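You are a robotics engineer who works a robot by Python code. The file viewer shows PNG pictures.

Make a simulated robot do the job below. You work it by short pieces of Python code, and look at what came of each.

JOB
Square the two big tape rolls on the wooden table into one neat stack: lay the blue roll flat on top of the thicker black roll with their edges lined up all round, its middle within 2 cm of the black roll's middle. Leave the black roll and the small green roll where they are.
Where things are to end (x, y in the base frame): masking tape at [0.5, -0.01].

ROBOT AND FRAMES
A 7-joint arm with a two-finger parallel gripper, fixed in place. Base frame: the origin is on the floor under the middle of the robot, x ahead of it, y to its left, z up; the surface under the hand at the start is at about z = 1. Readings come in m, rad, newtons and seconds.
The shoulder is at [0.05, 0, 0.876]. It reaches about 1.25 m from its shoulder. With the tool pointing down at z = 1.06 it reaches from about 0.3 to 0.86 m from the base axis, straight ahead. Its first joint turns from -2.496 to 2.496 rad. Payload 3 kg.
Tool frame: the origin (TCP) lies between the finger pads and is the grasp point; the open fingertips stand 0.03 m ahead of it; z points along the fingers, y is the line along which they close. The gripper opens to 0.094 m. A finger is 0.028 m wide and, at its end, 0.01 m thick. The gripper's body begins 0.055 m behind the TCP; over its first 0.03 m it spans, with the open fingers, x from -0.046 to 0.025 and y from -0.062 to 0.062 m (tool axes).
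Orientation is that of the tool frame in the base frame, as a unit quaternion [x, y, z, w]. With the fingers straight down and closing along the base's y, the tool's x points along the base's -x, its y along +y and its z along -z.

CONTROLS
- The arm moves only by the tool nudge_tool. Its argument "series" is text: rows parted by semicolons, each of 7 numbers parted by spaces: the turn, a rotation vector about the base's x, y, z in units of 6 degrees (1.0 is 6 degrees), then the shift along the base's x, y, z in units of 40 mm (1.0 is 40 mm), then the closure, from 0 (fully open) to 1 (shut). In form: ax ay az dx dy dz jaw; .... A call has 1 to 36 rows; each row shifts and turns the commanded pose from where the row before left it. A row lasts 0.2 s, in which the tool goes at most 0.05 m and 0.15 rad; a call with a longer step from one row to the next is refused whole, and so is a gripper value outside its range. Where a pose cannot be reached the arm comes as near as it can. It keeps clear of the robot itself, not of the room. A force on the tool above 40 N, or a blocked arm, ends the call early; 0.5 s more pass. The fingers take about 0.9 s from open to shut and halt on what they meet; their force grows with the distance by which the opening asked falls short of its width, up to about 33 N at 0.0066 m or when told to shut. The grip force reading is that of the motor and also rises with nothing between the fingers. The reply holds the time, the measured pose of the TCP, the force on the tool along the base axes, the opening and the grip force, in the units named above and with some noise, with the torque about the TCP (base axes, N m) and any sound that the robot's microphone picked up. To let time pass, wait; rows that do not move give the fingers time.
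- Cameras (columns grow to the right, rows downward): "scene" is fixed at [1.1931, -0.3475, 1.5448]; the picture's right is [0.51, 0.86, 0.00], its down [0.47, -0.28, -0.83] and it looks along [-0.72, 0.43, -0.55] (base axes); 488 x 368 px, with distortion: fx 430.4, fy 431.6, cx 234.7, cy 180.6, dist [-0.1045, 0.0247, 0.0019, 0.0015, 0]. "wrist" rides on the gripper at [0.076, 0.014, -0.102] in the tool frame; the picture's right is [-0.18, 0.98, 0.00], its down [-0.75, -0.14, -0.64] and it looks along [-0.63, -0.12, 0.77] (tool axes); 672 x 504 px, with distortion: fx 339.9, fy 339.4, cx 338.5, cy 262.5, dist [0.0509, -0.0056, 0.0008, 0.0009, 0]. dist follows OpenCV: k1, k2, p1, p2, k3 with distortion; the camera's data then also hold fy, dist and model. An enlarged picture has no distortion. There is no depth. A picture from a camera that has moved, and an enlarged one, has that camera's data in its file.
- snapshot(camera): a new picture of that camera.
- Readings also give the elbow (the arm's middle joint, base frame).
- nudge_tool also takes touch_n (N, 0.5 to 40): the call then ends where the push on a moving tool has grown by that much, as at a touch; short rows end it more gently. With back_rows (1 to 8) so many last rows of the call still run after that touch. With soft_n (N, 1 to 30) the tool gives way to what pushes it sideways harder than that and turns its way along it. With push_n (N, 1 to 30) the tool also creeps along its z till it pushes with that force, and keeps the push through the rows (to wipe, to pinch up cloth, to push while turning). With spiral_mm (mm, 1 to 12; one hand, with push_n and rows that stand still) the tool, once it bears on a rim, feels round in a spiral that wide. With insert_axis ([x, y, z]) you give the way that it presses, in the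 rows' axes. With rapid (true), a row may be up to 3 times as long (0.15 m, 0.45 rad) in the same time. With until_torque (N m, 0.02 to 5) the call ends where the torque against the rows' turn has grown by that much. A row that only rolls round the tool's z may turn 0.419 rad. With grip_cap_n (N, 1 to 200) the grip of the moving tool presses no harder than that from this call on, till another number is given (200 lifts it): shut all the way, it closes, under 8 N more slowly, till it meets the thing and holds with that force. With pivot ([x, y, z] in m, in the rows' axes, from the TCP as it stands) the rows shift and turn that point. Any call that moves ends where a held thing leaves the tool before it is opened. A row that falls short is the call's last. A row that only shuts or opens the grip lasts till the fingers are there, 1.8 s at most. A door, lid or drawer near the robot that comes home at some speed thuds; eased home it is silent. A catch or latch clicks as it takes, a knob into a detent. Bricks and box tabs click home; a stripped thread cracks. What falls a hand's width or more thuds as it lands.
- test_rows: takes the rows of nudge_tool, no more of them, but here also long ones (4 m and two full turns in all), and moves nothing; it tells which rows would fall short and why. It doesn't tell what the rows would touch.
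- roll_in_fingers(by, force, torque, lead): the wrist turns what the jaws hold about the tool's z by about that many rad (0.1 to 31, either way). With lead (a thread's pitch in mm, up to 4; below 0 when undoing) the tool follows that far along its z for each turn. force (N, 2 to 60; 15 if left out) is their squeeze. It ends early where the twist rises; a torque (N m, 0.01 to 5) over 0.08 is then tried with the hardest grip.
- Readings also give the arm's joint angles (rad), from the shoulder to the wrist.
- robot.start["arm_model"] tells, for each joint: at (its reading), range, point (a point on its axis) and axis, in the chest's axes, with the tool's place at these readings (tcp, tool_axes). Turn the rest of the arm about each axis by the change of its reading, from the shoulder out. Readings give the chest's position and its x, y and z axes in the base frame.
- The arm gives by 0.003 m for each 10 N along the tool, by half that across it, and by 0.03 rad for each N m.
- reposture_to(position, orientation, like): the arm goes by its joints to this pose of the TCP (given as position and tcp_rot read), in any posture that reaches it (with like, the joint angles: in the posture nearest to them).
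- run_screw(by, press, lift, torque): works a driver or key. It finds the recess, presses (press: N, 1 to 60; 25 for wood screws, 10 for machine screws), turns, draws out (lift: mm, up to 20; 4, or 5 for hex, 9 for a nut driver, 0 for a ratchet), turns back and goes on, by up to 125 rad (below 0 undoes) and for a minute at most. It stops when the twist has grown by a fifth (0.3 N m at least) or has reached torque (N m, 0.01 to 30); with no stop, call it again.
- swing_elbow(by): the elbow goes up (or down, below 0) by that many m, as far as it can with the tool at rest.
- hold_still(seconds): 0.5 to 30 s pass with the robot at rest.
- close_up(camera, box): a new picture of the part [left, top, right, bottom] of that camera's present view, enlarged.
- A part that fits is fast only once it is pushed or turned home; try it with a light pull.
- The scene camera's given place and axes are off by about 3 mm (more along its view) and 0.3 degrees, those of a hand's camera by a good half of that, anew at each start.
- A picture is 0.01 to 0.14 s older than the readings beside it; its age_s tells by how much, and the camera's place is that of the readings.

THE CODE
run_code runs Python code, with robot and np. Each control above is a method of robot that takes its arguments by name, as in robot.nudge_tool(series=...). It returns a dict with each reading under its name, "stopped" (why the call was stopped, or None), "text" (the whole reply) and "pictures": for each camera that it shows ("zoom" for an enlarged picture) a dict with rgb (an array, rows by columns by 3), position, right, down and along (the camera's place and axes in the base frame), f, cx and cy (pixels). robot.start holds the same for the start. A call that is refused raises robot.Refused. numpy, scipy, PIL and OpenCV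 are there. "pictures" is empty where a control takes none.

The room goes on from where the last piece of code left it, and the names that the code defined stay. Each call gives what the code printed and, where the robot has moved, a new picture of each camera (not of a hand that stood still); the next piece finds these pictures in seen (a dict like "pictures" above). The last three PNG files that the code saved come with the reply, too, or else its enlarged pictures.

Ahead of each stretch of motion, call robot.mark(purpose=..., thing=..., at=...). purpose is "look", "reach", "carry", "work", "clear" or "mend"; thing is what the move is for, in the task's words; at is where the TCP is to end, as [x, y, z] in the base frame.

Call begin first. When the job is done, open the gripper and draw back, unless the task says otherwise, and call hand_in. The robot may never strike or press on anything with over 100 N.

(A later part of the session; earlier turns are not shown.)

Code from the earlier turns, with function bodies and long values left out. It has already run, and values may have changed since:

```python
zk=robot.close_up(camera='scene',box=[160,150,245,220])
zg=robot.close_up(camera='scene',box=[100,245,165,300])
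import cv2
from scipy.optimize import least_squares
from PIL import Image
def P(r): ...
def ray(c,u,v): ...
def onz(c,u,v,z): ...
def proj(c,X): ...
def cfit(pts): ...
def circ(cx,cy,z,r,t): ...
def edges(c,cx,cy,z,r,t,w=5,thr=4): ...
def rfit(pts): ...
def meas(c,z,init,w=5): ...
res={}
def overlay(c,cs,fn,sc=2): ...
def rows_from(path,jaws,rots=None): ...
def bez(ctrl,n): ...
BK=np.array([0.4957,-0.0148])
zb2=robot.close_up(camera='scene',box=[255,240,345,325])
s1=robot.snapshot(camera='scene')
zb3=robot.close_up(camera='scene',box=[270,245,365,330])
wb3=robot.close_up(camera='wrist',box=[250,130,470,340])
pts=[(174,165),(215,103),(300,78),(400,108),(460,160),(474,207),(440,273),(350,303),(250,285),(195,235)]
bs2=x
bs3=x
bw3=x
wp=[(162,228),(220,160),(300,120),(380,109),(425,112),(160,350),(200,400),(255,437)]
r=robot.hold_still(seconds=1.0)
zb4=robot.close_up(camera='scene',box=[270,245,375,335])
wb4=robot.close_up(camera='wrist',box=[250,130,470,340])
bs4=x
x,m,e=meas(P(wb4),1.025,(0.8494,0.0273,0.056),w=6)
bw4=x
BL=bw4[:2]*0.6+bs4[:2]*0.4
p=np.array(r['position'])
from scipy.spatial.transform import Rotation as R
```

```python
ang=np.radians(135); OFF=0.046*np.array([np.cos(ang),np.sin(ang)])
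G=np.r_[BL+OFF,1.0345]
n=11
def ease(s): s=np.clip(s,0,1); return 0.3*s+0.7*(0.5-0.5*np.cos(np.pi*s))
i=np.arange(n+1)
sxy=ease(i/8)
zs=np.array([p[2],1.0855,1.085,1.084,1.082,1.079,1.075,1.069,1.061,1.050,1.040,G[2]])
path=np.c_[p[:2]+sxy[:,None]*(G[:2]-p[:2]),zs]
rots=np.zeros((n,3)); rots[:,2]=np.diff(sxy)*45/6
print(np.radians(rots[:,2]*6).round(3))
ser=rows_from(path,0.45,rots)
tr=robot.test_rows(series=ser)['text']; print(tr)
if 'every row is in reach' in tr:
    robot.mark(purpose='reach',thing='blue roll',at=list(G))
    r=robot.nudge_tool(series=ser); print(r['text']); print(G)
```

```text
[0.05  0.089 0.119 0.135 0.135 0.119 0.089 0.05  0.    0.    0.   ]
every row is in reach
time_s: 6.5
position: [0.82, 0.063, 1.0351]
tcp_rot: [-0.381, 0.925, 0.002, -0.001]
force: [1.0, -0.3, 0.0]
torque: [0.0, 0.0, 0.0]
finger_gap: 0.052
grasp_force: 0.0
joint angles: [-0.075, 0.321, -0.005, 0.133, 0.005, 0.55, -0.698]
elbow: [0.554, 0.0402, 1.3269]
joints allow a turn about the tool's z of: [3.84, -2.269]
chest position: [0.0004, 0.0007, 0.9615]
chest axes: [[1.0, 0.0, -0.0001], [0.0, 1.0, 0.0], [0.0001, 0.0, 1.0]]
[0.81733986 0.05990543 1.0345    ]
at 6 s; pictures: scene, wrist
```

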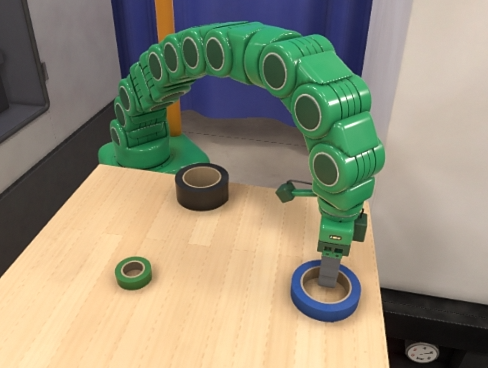

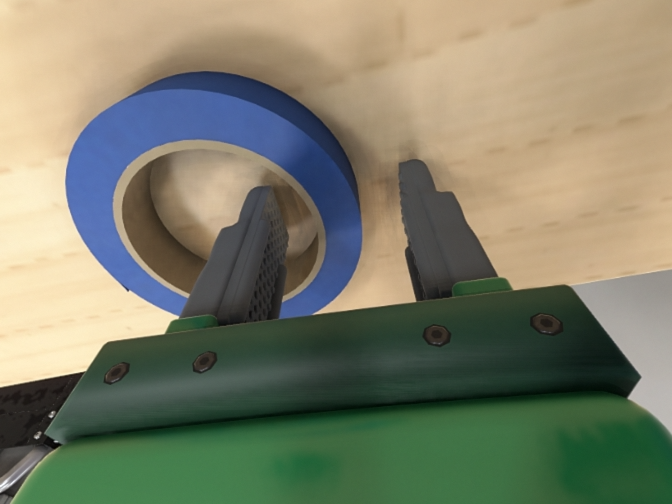

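```python
c=seen['wrist']
x,m,e=meas(c,1.025,(*BL,0.056),w=6);print('outer',x,m,len(e)); xo=x
x,m,e=meas(c,1.025,(*BL,0.041),w=4);print('core',x,m,len(e))
p=np.array(r['position']); Rt=R.from_quat(r['tcp_rot']).as_matrix()
print('roll in tool frame',Rt.T@(np.r_[xo[:2],1.025]-p))
overlay(c,[(*xo[:2],1.025,xo[2]),(*xo[:2],1.001,xo[2]),(*xo[:2],1.025,.038),(*xo[:2],1.001,.038)],'o2.png')
```

```text
outer [0.8495282  0.02626256 0.05646521] 3.8917520751996504e-05 151
core [0.84959972 0.02630556 0.04147465] 3.673509359645652e-05 152
roll in tool frame [ 0.00490854 -0.0469213   0.0098925 ]
at 6 s; pictures: o2.png
```

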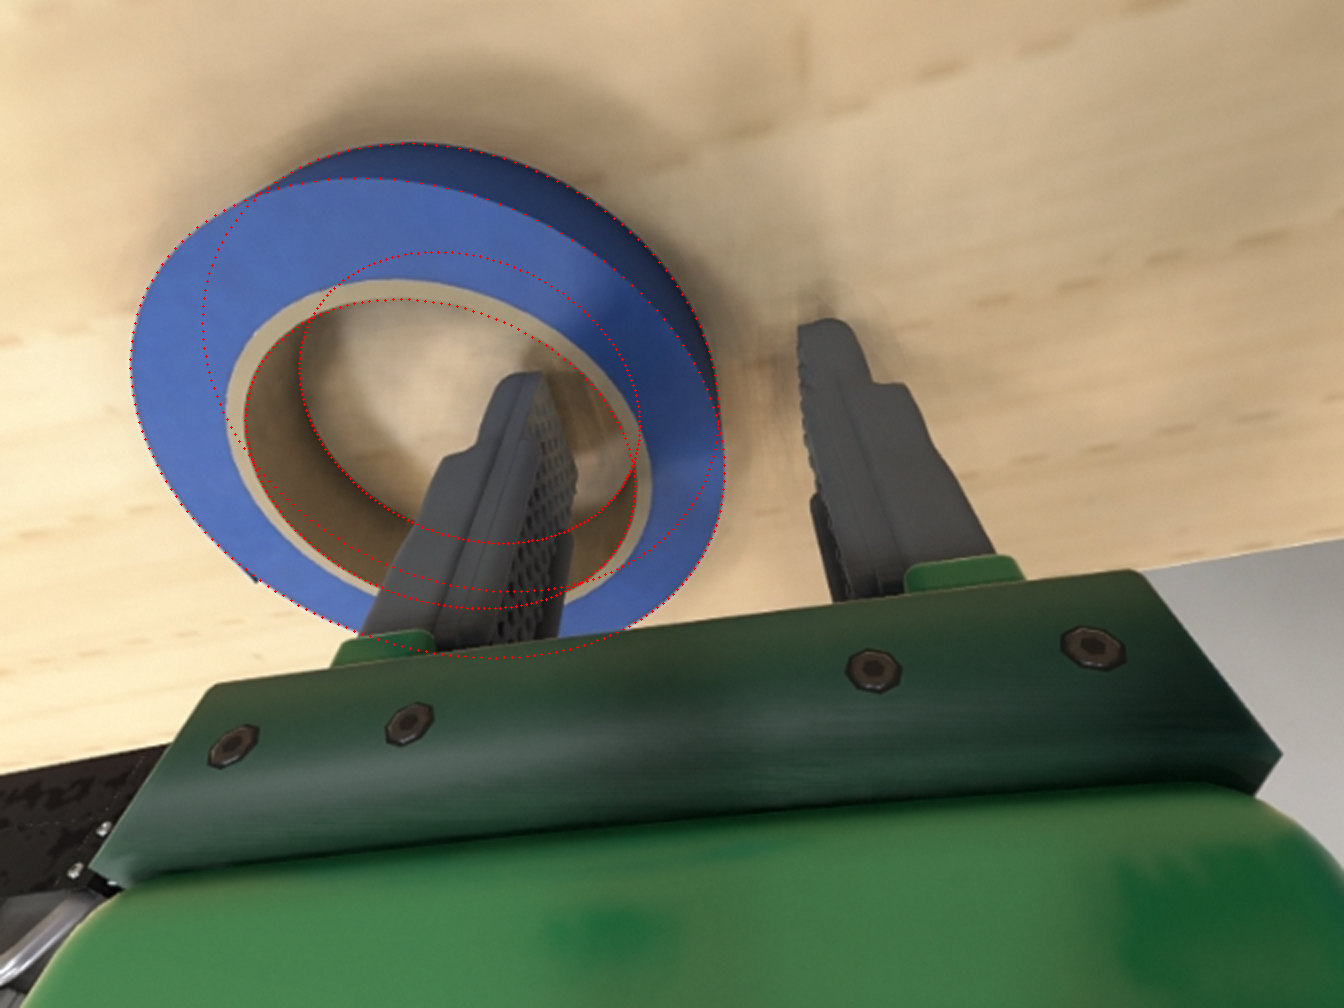

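```python
d=Rt@np.array([0.0045,-0.0010,0]); d[2]=-0.0003
path=[p,p+d*0.7,p+d,p+d,p+d]
robot.mark(purpose='reach',thing='blue roll',at=list(p+d))
r=robot.nudge_tool(series=rows_from(path,[0.52,0.62,0.8,1.0])); print(r['text'])
```

```text
time_s: 8.3
position: [0.8161, 0.0607, 1.0335]
tcp_rot: [-0.384, 0.923, -0.001, 0.0]
force: [0.2, -0.6, 1.1]
mean force: [-0.14, -0.53, 0.35]
torque: [0.02, 0.04, -0.04]
finger_gap: 0.0175
grasp_force: 33.0
joint angles: [-0.072, 0.316, -0.005, 0.141, 0.003, 0.541, -0.709]
elbow: [0.5511, 0.0386, 1.3259]
joints allow a turn about the tool's z of: [3.84, -2.269]
chest position: [0.0004, 0.0007, 0.9615]
chest axes: [[1.0, 0.0, -0.0001], [0.0, 1.0, 0.0], [0.0001, 0.0, 1.0]]
at 8 s; pictures: scene, wrist
```

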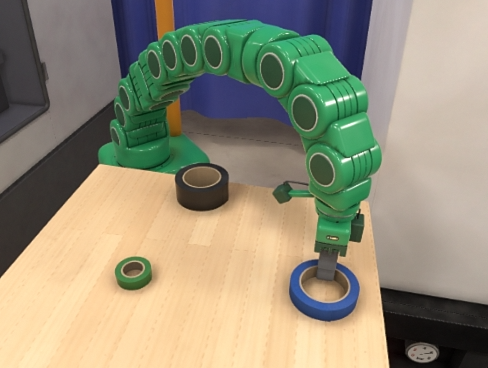

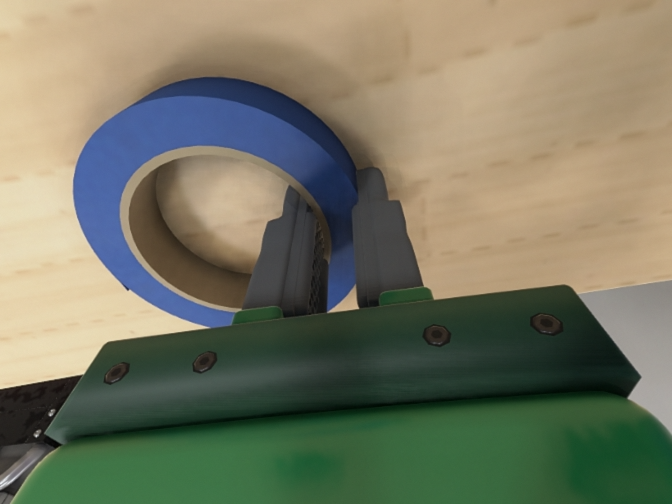

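```python
c=seen['wrist']
x,m,e=meas(c,1.025,(0.8485,0.028,0.056),w=6);print('outer',x,m,len(e)); xo=x
p=np.array(r['position']); Rt=R.from_quat(r['tcp_rot']).as_matrix()
inhand=Rt.T@(np.r_[xo[:2],1.025]-p); print('roll in tool frame',inhand); zgrasp=p[2]
xk,m,e=meas(P(robot.close_up(camera='scene',box=[160,150,245,220])),1.048,res['ks'][0]);print('black',xk,m,len(e))
assert np.hypot(*(xk[:2]-res['ks'][0][:2]))<0.002 and m<0.0003
OFF=p[:2]-xo[:2]
H=np.r_[BK+OFF,1.100]
path=bez([p,p+[0,0,0.12],p+[-0.08,0,0.11],H+[0.08,0,0.05],H+[0,0,0.06],H],17)
print(np.c_[path,np.r_[0,np.linalg.norm(np.diff(path,axis=0),axis=1)]].round(3))
ser=rows_from(path,1.0)
tr=robot.test_rows(series=ser)['text']; print(tr)
if 'every row is in reach' in tr:
    robot.mark(purpose='carry',thing='blue roll',at=[*H[:2],1.081])
    r=robot.nudge_tool(series=ser); print(r['text']); print(H)
```

```text
outer [0.84792643 0.0264544  0.05645525] 5.228241651242249e-05 126
roll in tool frame [ 0.00184919 -0.04669866  0.0085877 ]
black [ 0.4957368  -0.01636826  0.05757763] 0.0001056439308342802 169
[[0.816 0.061 1.034 0.   ]
 [0.816 0.061 1.043 0.009]
 [0.815 0.061 1.057 0.015]
 [0.81  0.06  1.077 0.02 ]
 [0.798 0.06  1.098 0.025]
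 [0.776 0.058 1.117 0.029]
 [0.747 0.054 1.129 0.032]
 [0.713 0.05  1.137 0.035]
 [0.678 0.045 1.142 0.036]
 [0.641 0.04  1.145 0.037]
 [0.605 0.035 1.146 0.036]
 [0.571 0.031 1.146 0.035]
 [0.539 0.027 1.144 0.032]
 [0.511 0.023 1.141 0.029]
 [0.487 0.021 1.134 0.025]
 [0.471 0.02  1.122 0.02 ]
 [0.465 0.019 1.109 0.015]
 [0.464 0.019 1.1   0.009]]
every row is in reach
time_s: 12.1
position: [0.4655, 0.0176, 1.0996]
tcp_rot: [-0.384, 0.923, -0.001, 0.0]
force: [1.2, 0.9, -0.8]
torque: [0.02, 0.03, -0.01]
finger_gap: 0.0175
grasp_force: 33.0
joint angles: [-0.051, 0.0, 0.01, 0.499, -0.024, 0.382, -0.728]
elbow: [0.2416, 0.0037, 1.4909]
joints allow a turn about the tool's z of: [4.363, -2.967]
chest position: [0.0004, 0.0007, 0.9615]
chest axes: [[1.0, 0.0, -0.0001], [0.0, 1.0, 0.0], [0.0001, 0.0, 1.0]]
[0.46387357 0.0194456  1.1       ]
at 12 s; pictures: scene, wrist, 035_zoom.png
```

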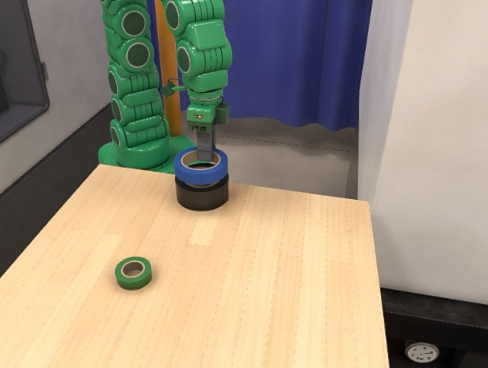

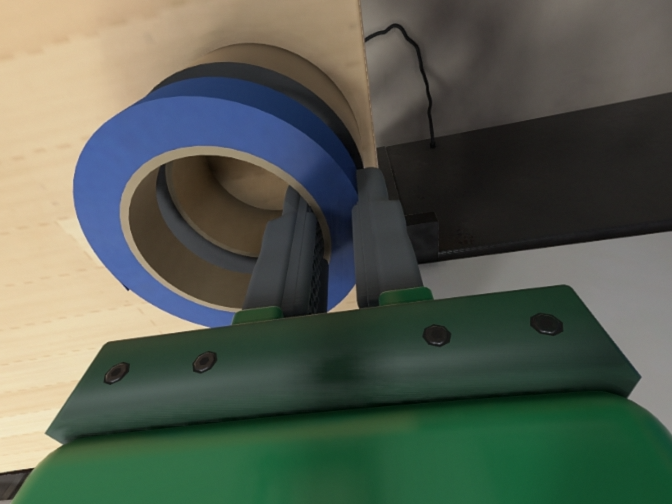

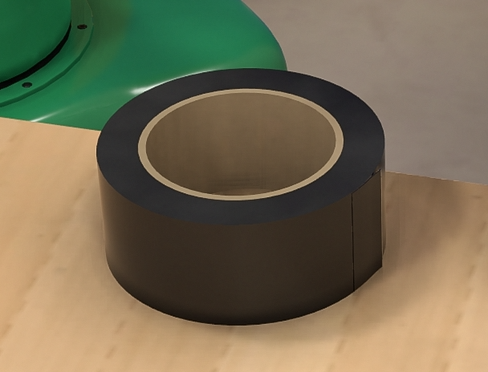

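```python
p=np.array(r['position']); Rt=R.from_quat(r['tcp_rot']).as_matrix()
bc=p+Rt@inhand; print('blue predicted',bc)
zs_=P(robot.close_up(camera='scene',box=[155,135,250,220]))
zw_=P(robot.close_up(camera='wrist',box=[60,30,380,330]))
xb,m,e=meas(zs_,bc[2],(*bc[:2],0.056),w=8);print('scene blue',xb,m,len(e))
xb2,m,e=meas(zw_,bc[2],(*bc[:2],0.0564),w=6);print('wrist blue',xb2,m,len(e))
# black in the wrist picture: outer arc at the top of the picture and the core's arc seen through the hole
def fit_arcs(c,z,init,arcs,w=10):
    x=np.array(init,float)
    for ww in (w,4):
        PP=[];RR=[]
        for rad,tt in arcs:
            e=edges(c,x[0],x[1],z,rad,tt,ww,thr=2)
            PP+= [onz(c,*q,z)[:2] for q in e]; RR+=[rad]*len(e)
        PP=np.array(PP);RR=np.array(RR)
        s=least_squares(lambda y:np.hypot(*(PP-y).T)-RR,x,loss='cauchy',f_scale=0.0003); x=s.x
    return x,np.median(np.abs(s.fun)),len(PP)
xk2=fit_arcs(zw_,1.048,BK,[(0.0578,np.radians(np.linspace(165,260,50))),(0.0413,np.radians(np.linspace(-70,30,50)))]); print('wrist black',xk2)
overlay(zs_,[(*xb[:2],bc[2],xb[2]),(*xb[:2],bc[2]-.024,xb[2]),(*xk[:2],1.048,xk[2]),(*xk[:2],1.0,xk[2])],'o1.png')
overlay(zw_,[(*xb2[:2],bc[2],xb2[2]),(*xk2[0],1.048,.0578),(*xk2[0],1.048,.0413),(*xk2[0],1.0,.0578)],'o2.png')
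```

```text
blue predicted [ 0.49732643 -0.0166456   1.0911    ]
scene blue [ 0.49628943 -0.01706877  0.05606251] 5.8026057228682815e-05 159
wrist blue [ 0.49641905 -0.01622962  0.05644025] 0.0002167575426235413 20
wrist black (array([ 0.49443658, -0.0143873 ]), np.float64(1.2979580987761141e-05), 99)
at 12 s; pictures: o1.png, o2.png
```

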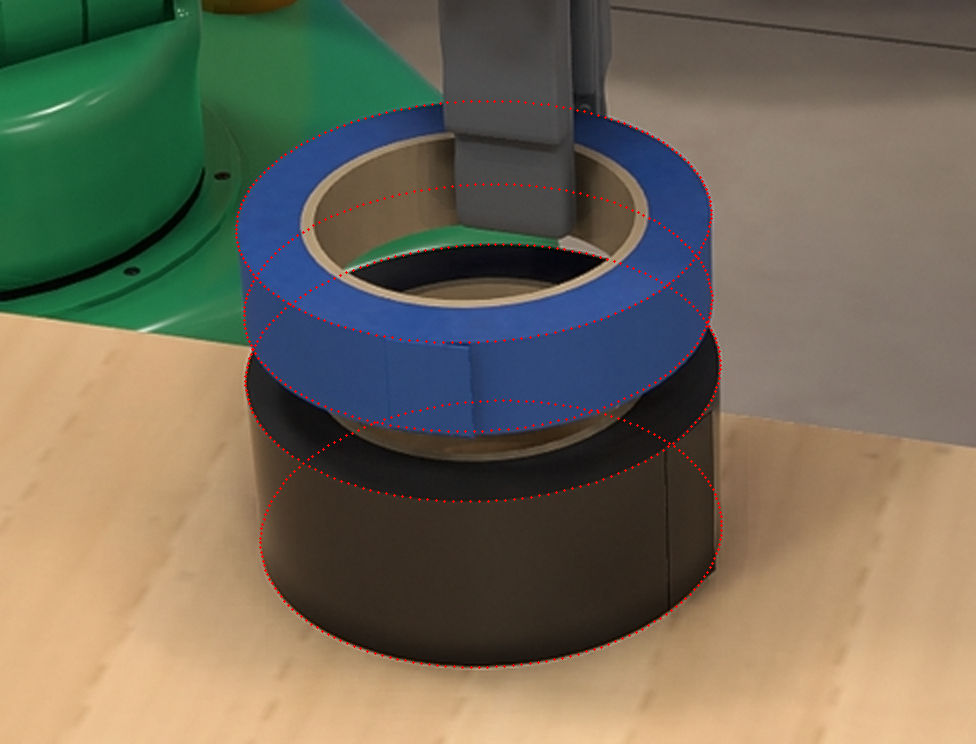

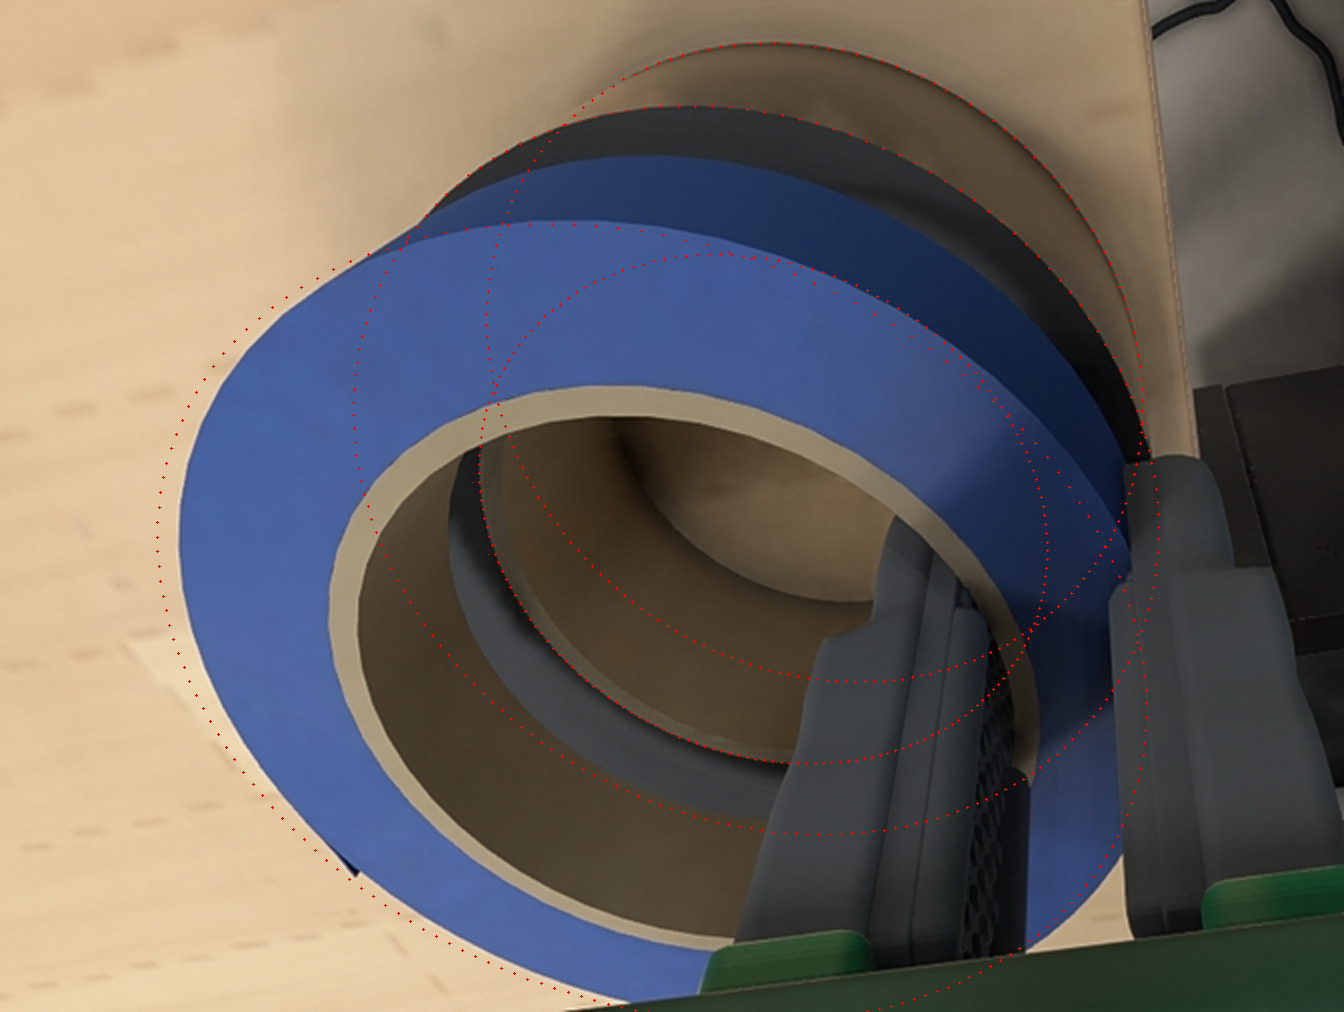

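```python
wp=[(89,270),(110,192),(170,137),(280,110),(400,132),(500,205),(555,268),(110,350),(200,450),(300,497)]
i0=cfit([onz(zw_,*q,bc[2]) for q in wp])
xb2,m,e=meas(zw_,bc[2],i0,w=6);print('wrist blue',xb2,m,len(e))
print('offset black-blue: wrist',xk2[0]-xb2[:2],'scene',xk[:2]-xb[:2])
print(zw_['position'],seen['wrist']['position'],p)
```

```text
wrist blue [ 0.49465843 -0.01463862  0.0562438 ] 2.4010667535771107e-05 126
offset black-blue: wrist [-0.00022185  0.00025132] scene [-0.00055263  0.0007005 ]
[ 0.3999 -0.0259  1.2033] [ 0.3999 -0.0259  1.2033] [0.4655 0.0176 1.0996]
at 12 s; pictures: none, as the robot has not moved
```

```python
d=np.array([-0.0003,0.0004,0])
path=[p]+[p+d+[0,0,-z] for z in (0.005,0.010,0.014,0.017,0.019,0.0205,0.022)]
robot.mark(purpose='carry',thing='blue roll',at=[*(p+d)[:2],1.081])
r=robot.nudge_tool(series=rows_from(path,1.0),touch_n=3); print(r['text'])
zs_=P(robot.close_up(camera='scene',box=[155,135,250,220]))
```

```text
time_s: 13.9
position: [0.4637, 0.0177, 1.083]
tcp_rot: [-0.384, 0.923, -0.001, 0.0]
force: [-0.8, 0.1, -0.2]
torque: [0.06, 0.03, 0.01]
finger_gap: 0.0175
grasp_force: 33.1
joint angles: [-0.051, 0.003, 0.01, 0.511, -0.026, 0.361, -0.724]
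elbow: [0.2487, 0.0038, 1.4857]
joints allow a turn about the tool's z of: [4.363, -2.967]
chest position: [0.0003, 0.0007, 0.9615]
chest axes: [[1.0, 0.0, -0.0001], [0.0, 1.0, 0.0], [0.0001, 0.0, 1.0]]
stopped in row 7: the force on the tool changed by as much as was asked; the commanded pose now lies on the row's line, as far along as the tool got
at 14 s; pictures: scene, wrist, 042_zoom.png
```

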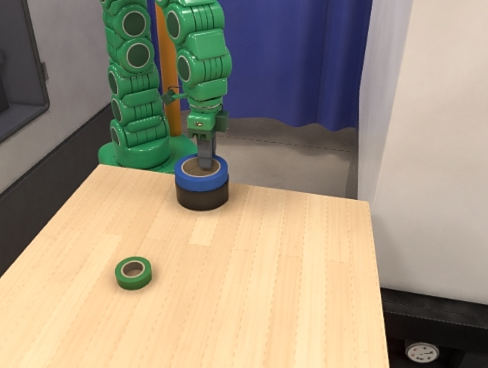

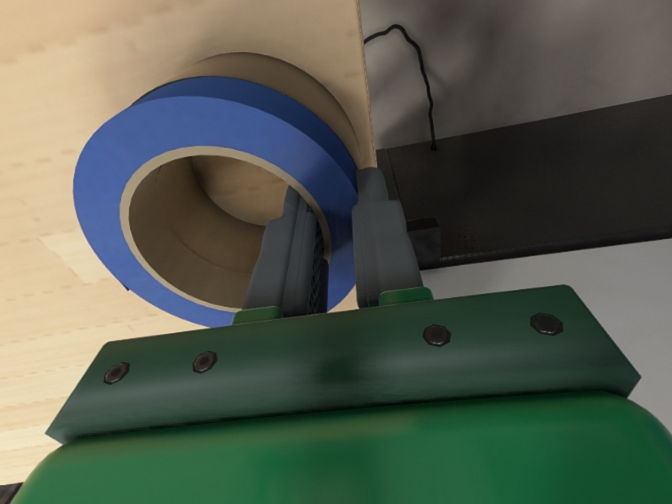

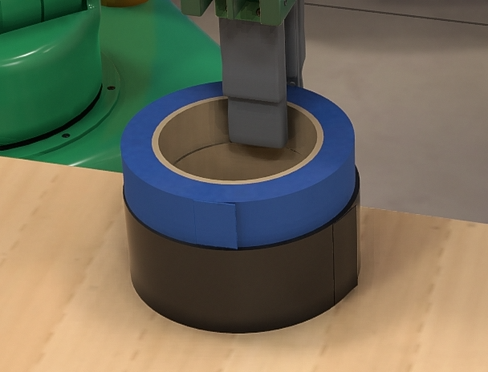

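```python
for z in (1.072,1.073):
    xb,m,e=meas(zs_,z,(*xk[:2],0.056),w=6);print(z,'scene blue',xb,m,len(e),'offset',xb[:2]-xk[:2])
xb,m,e=meas(zs_,1.072,(*xk[:2],0.056),w=6)
if np.hypot(*(xb[:2]-xk[:2]))<0.003:
    p=np.array(r['position'])
    E=p+[0,0,0.125]
    path=[p,p,p,p]+[p+[0,0,z] for z in (0.008,0.025,0.05,0.08,0.105,0.119,0.125)]
    jaws=[0.7,0.5,0.45,0.45,0.45,0.4,0.25,0.1,0,0]
    ser=rows_from(path,jaws)
    tr=robot.test_rows(series=ser)['text']; print(tr)
    robot.mark(purpose='clear',thing='blue roll',at=list(E))
    r=robot.nudge_tool(series=ser); print(r['text'])
    zs_=P(robot.close_up(camera='scene',box=[155,135,250,220]))
```

```text
1.072 scene blue [ 0.49254063 -0.01582039  0.05620388] 1.318515130795117e-05 159 offset [-0.00319617  0.00054788]
1.073 scene blue [ 0.49402684 -0.01650973  0.05608271] 2.5065963501991195e-05 159 offset [-0.00170995 -0.00014147]
at 14 s; pictures: none, as the robot has not moved
```

```python
zw_=P(robot.close_up(camera='wrist',box=[60,30,380,330]))
print(zw_['position'],r['position'])
zbw=bc[2]+(zw_['position'][2]-1.2033)
xb2,m,e=meas(zw_,zbw,cfit([onz(zw_,*q,zbw) for q in wp]),w=6);print('wrist blue z',zbw,xb2,m,len(e))
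xk3=fit_arcs(zw_,1.0,xk2[0],[(0.0578,np.radians(np.linspace(170,255,50))),(0.0382,np.radians(np.linspace(-60,30,50)))],w=14); print('wrist black bottom',xk3, 'offset',xb2[:2]-xk3[0])
overlay(zw_,[(*xb2[:2],zbw,xb2[2]),(*xk3[0],1.048,.0578),(*xk3[0],1.048,.0382),(*xk3[0],1.0,.0578),(*xk3[0],1.0,.0382)],'o2.png')
z6=P(robot.close_up(camera='scene',box=[168,150,238,212]))
Image.fromarray(cv2.resize(z6['rgb'],None,fx=2,fy=2,interpolation=cv2.INTER_CUBIC)).save('o1.png')
```

```text
[ 0.3991 -0.0256  1.1852] [0.4637, 0.0177, 1.083]
wrist blue z 1.0729999999999997 [ 0.49452563 -0.01424335  0.05647713] 6.410762794293104e-05 126
wrist black bottom (array([ 0.49558434, -0.01411018]), np.float64(4.2392960286772446e-05), 96) offset [-0.00105871 -0.00013317]
at 14 s; pictures: o2.png, o1.png
```

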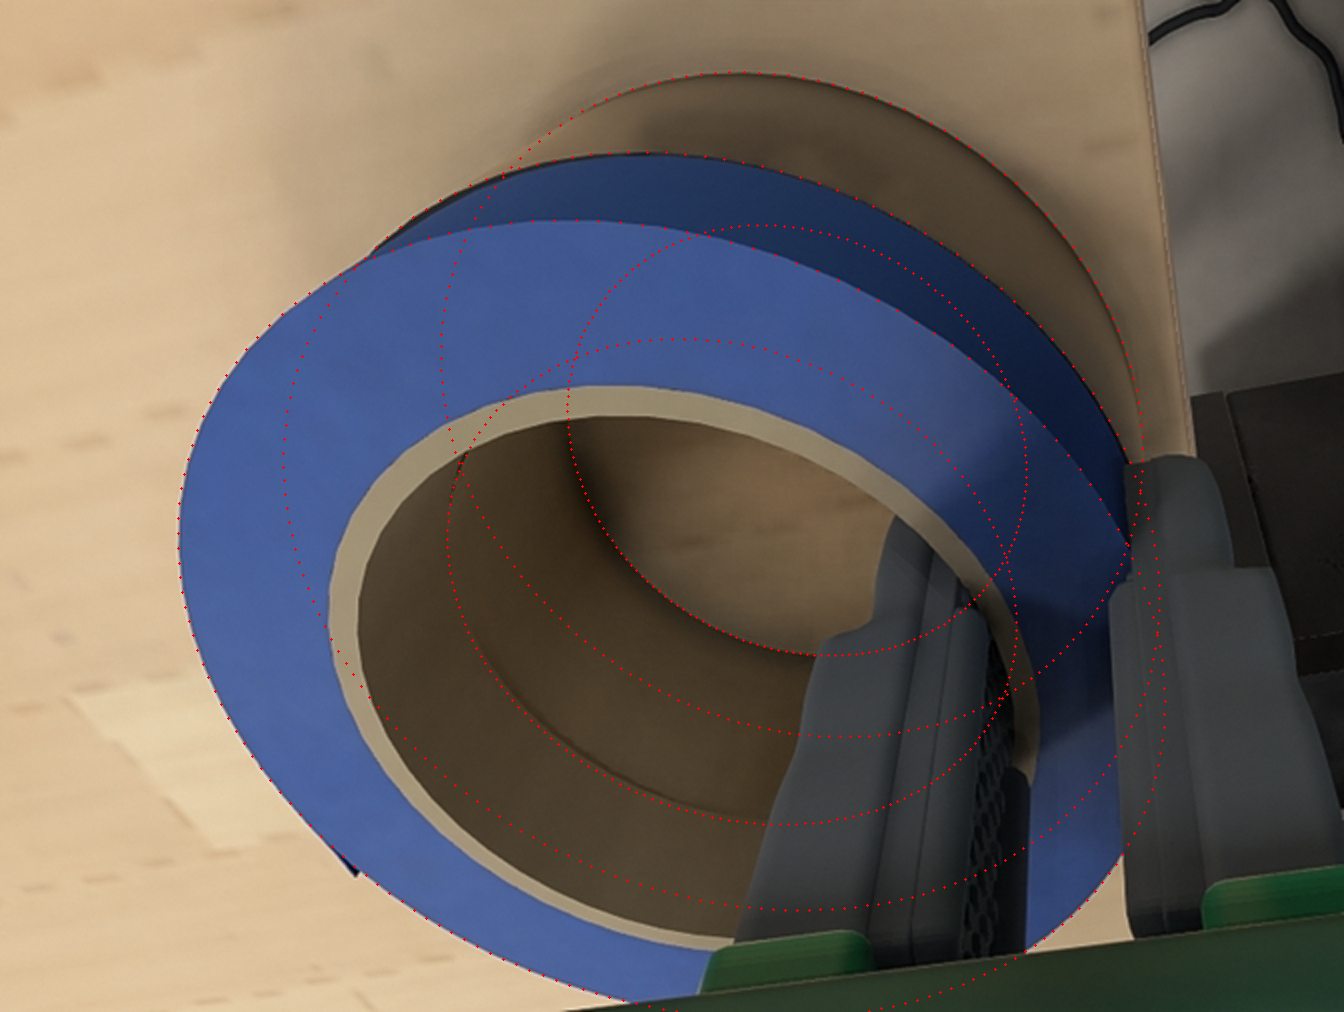

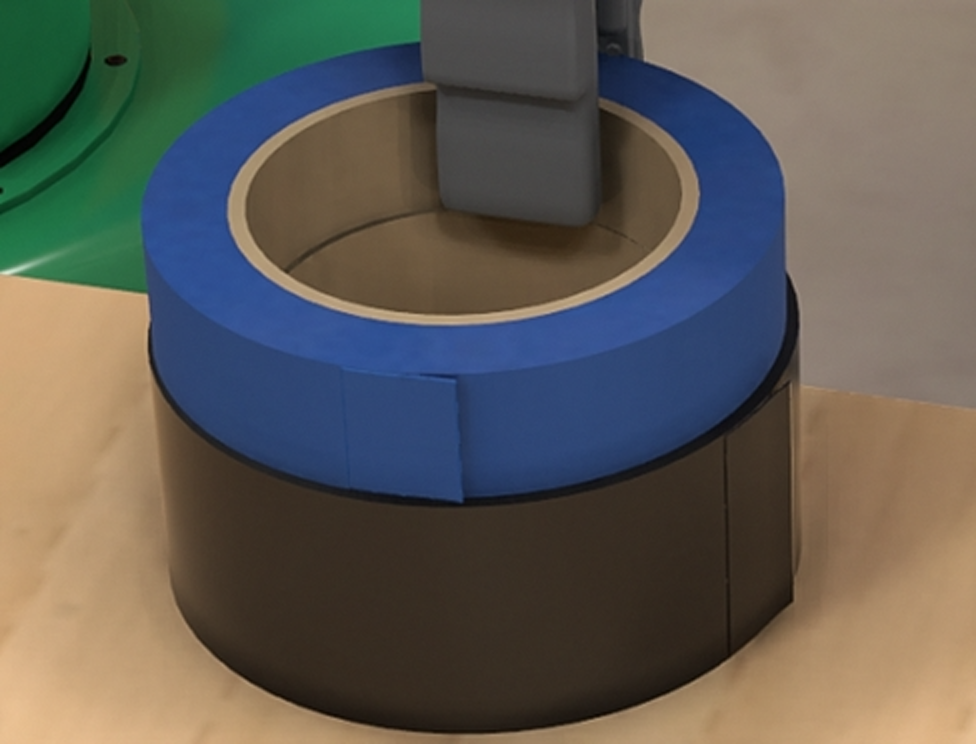

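```python
p=np.array(r['position'])
E=p+[0,0,0.125]
path=[p,p,p,p]+[p+[0,0,z] for z in (0.008,0.025,0.05,0.08,0.105,0.119,0.125)]
jaws=[0.7,0.5,0.45,0.45,0.45,0.4,0.25,0.1,0,0]
ser=rows_from(path,jaws)
tr=robot.test_rows(series=ser)['text']; print(tr)
if 'every row is in reach' in tr:
    robot.mark(purpose='clear',thing='blue roll',at=list(E))
    r=robot.nudge_tool(series=ser); print(r['text'])
    zs_=P(robot.close_up(camera='scene',box=[160,145,245,220]))
```

```text
every row is in reach
time_s: 16.8
position: [0.4644, 0.017, 1.2074]
tcp_rot: [-0.383, 0.924, 0.001, 0.001]
force: [0.6, 0.6, -0.3]
torque: [0.02, 0.0, 0.0]
finger_gap: 0.0943
grasp_force: 0.0
joint angles: [-0.061, -0.01, 0.017, 0.419, -0.033, 0.499, -0.723]
elbow: [0.207, -0.0001, 1.531]
joints allow a turn about the tool's z of: [4.014, -2.967]
chest position: [0.0003, 0.0007, 0.9615]
chest axes: [[1.0, 0.0, -0.0001], [0.0, 1.0, 0.0], [0.0001, 0.0, 1.0]]
at 17 s; pictures: scene, wrist, 048_zoom.png
```

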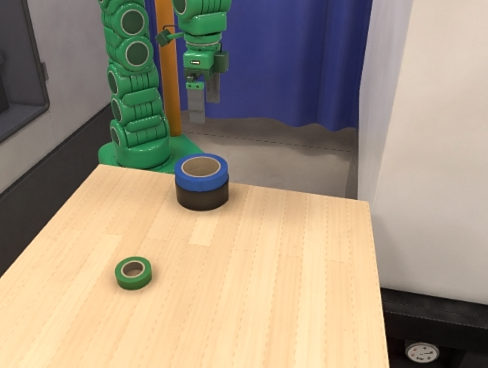

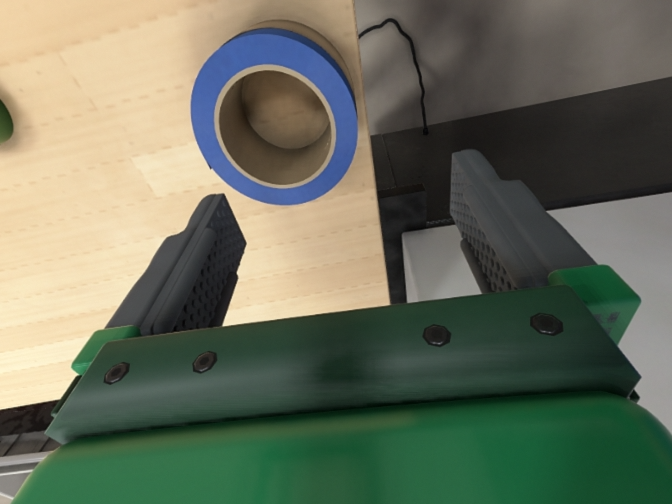

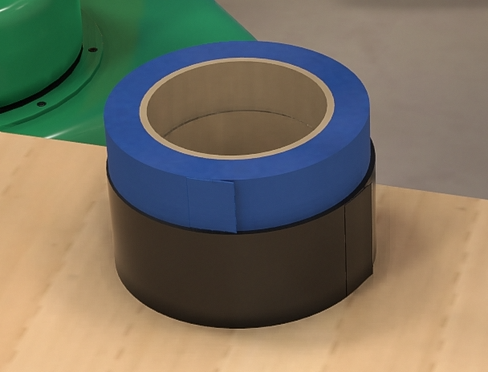

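```python
zs_=P(robot.close_up(camera='scene',box=[160,145,245,220]))
xb,m,e=meas(zs_,1.0725,(0.4945,-0.0163,0.056),w=6);print('scene blue',xb,m,len(e))
arc=[(0.0576,np.radians(np.linspace(-95,10,60)))]
c=robot.snapshot(camera='wrist')['pictures']['wrist']
xw,m,e=meas(c,1.0725,(0.495,-0.0145,0.0563),w=6);print('wrist blue',xw,m,len(e))
print('wrist black',fit_arcs(c,1.0,BK,[(0.0578,np.radians(np.linspace(175,250,50))),(0.0382,np.radians(np.linspace(-60,60,50)))],w=4))
print('black before/after',fit_arcs(P(zk),1.0,xk[:2],arc,w=4),fit_arcs(zs_,1.0,xk[:2],arc,w=4))
g2=P(robot.close_up(camera='scene',box=[100,245,165,300]))
gp=[(126,180),(170,115),(270,76),(350,102),(372,150),(320,220),(220,250),(150,228)]
g0=cfit([onz(P(zg),*q,1.019) for q in gp])
print('green before/after',meas(P(zg),1.019,g0)[0],meas(g2,1.019,g0)[0])
```

```text
scene blue [ 0.49350751 -0.01613111  0.05617706] 5.045157419891061e-05 178
wrist blue [ 0.49267915 -0.01626306  0.05611492] 3.305874547129828e-05 178
wrist black (array([ 0.49371528, -0.01598548]), np.float64(0.00026780329767325806), 88)
black before/after (array([ 0.49551735, -0.01627705]), np.float64(2.577759521204745e-05), 60) (array([ 0.49547295, -0.01625767]), np.float64(3.205975949374315e-05), 60)
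green before/after [ 0.65287795 -0.22995707  0.03100436] [ 0.65288017 -0.22995597  0.03100415]
at 17 s; pictures: 050_zoom.png, 052_zoom.png
```

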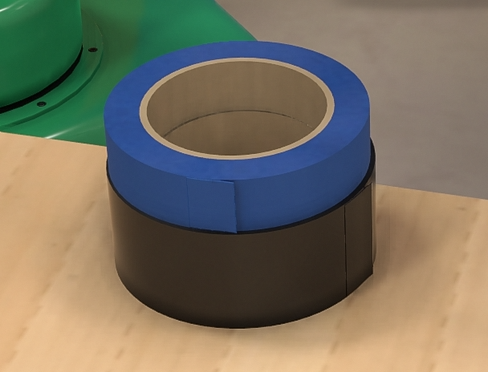

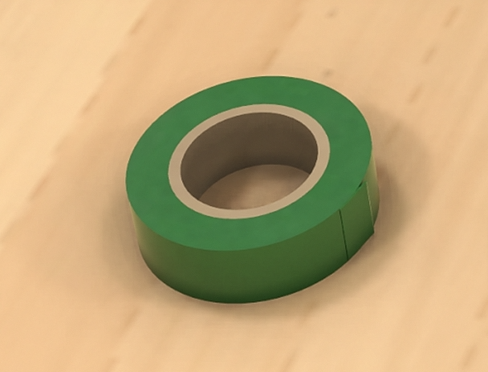

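Request:
hand_in()

```text
Handed in.
```

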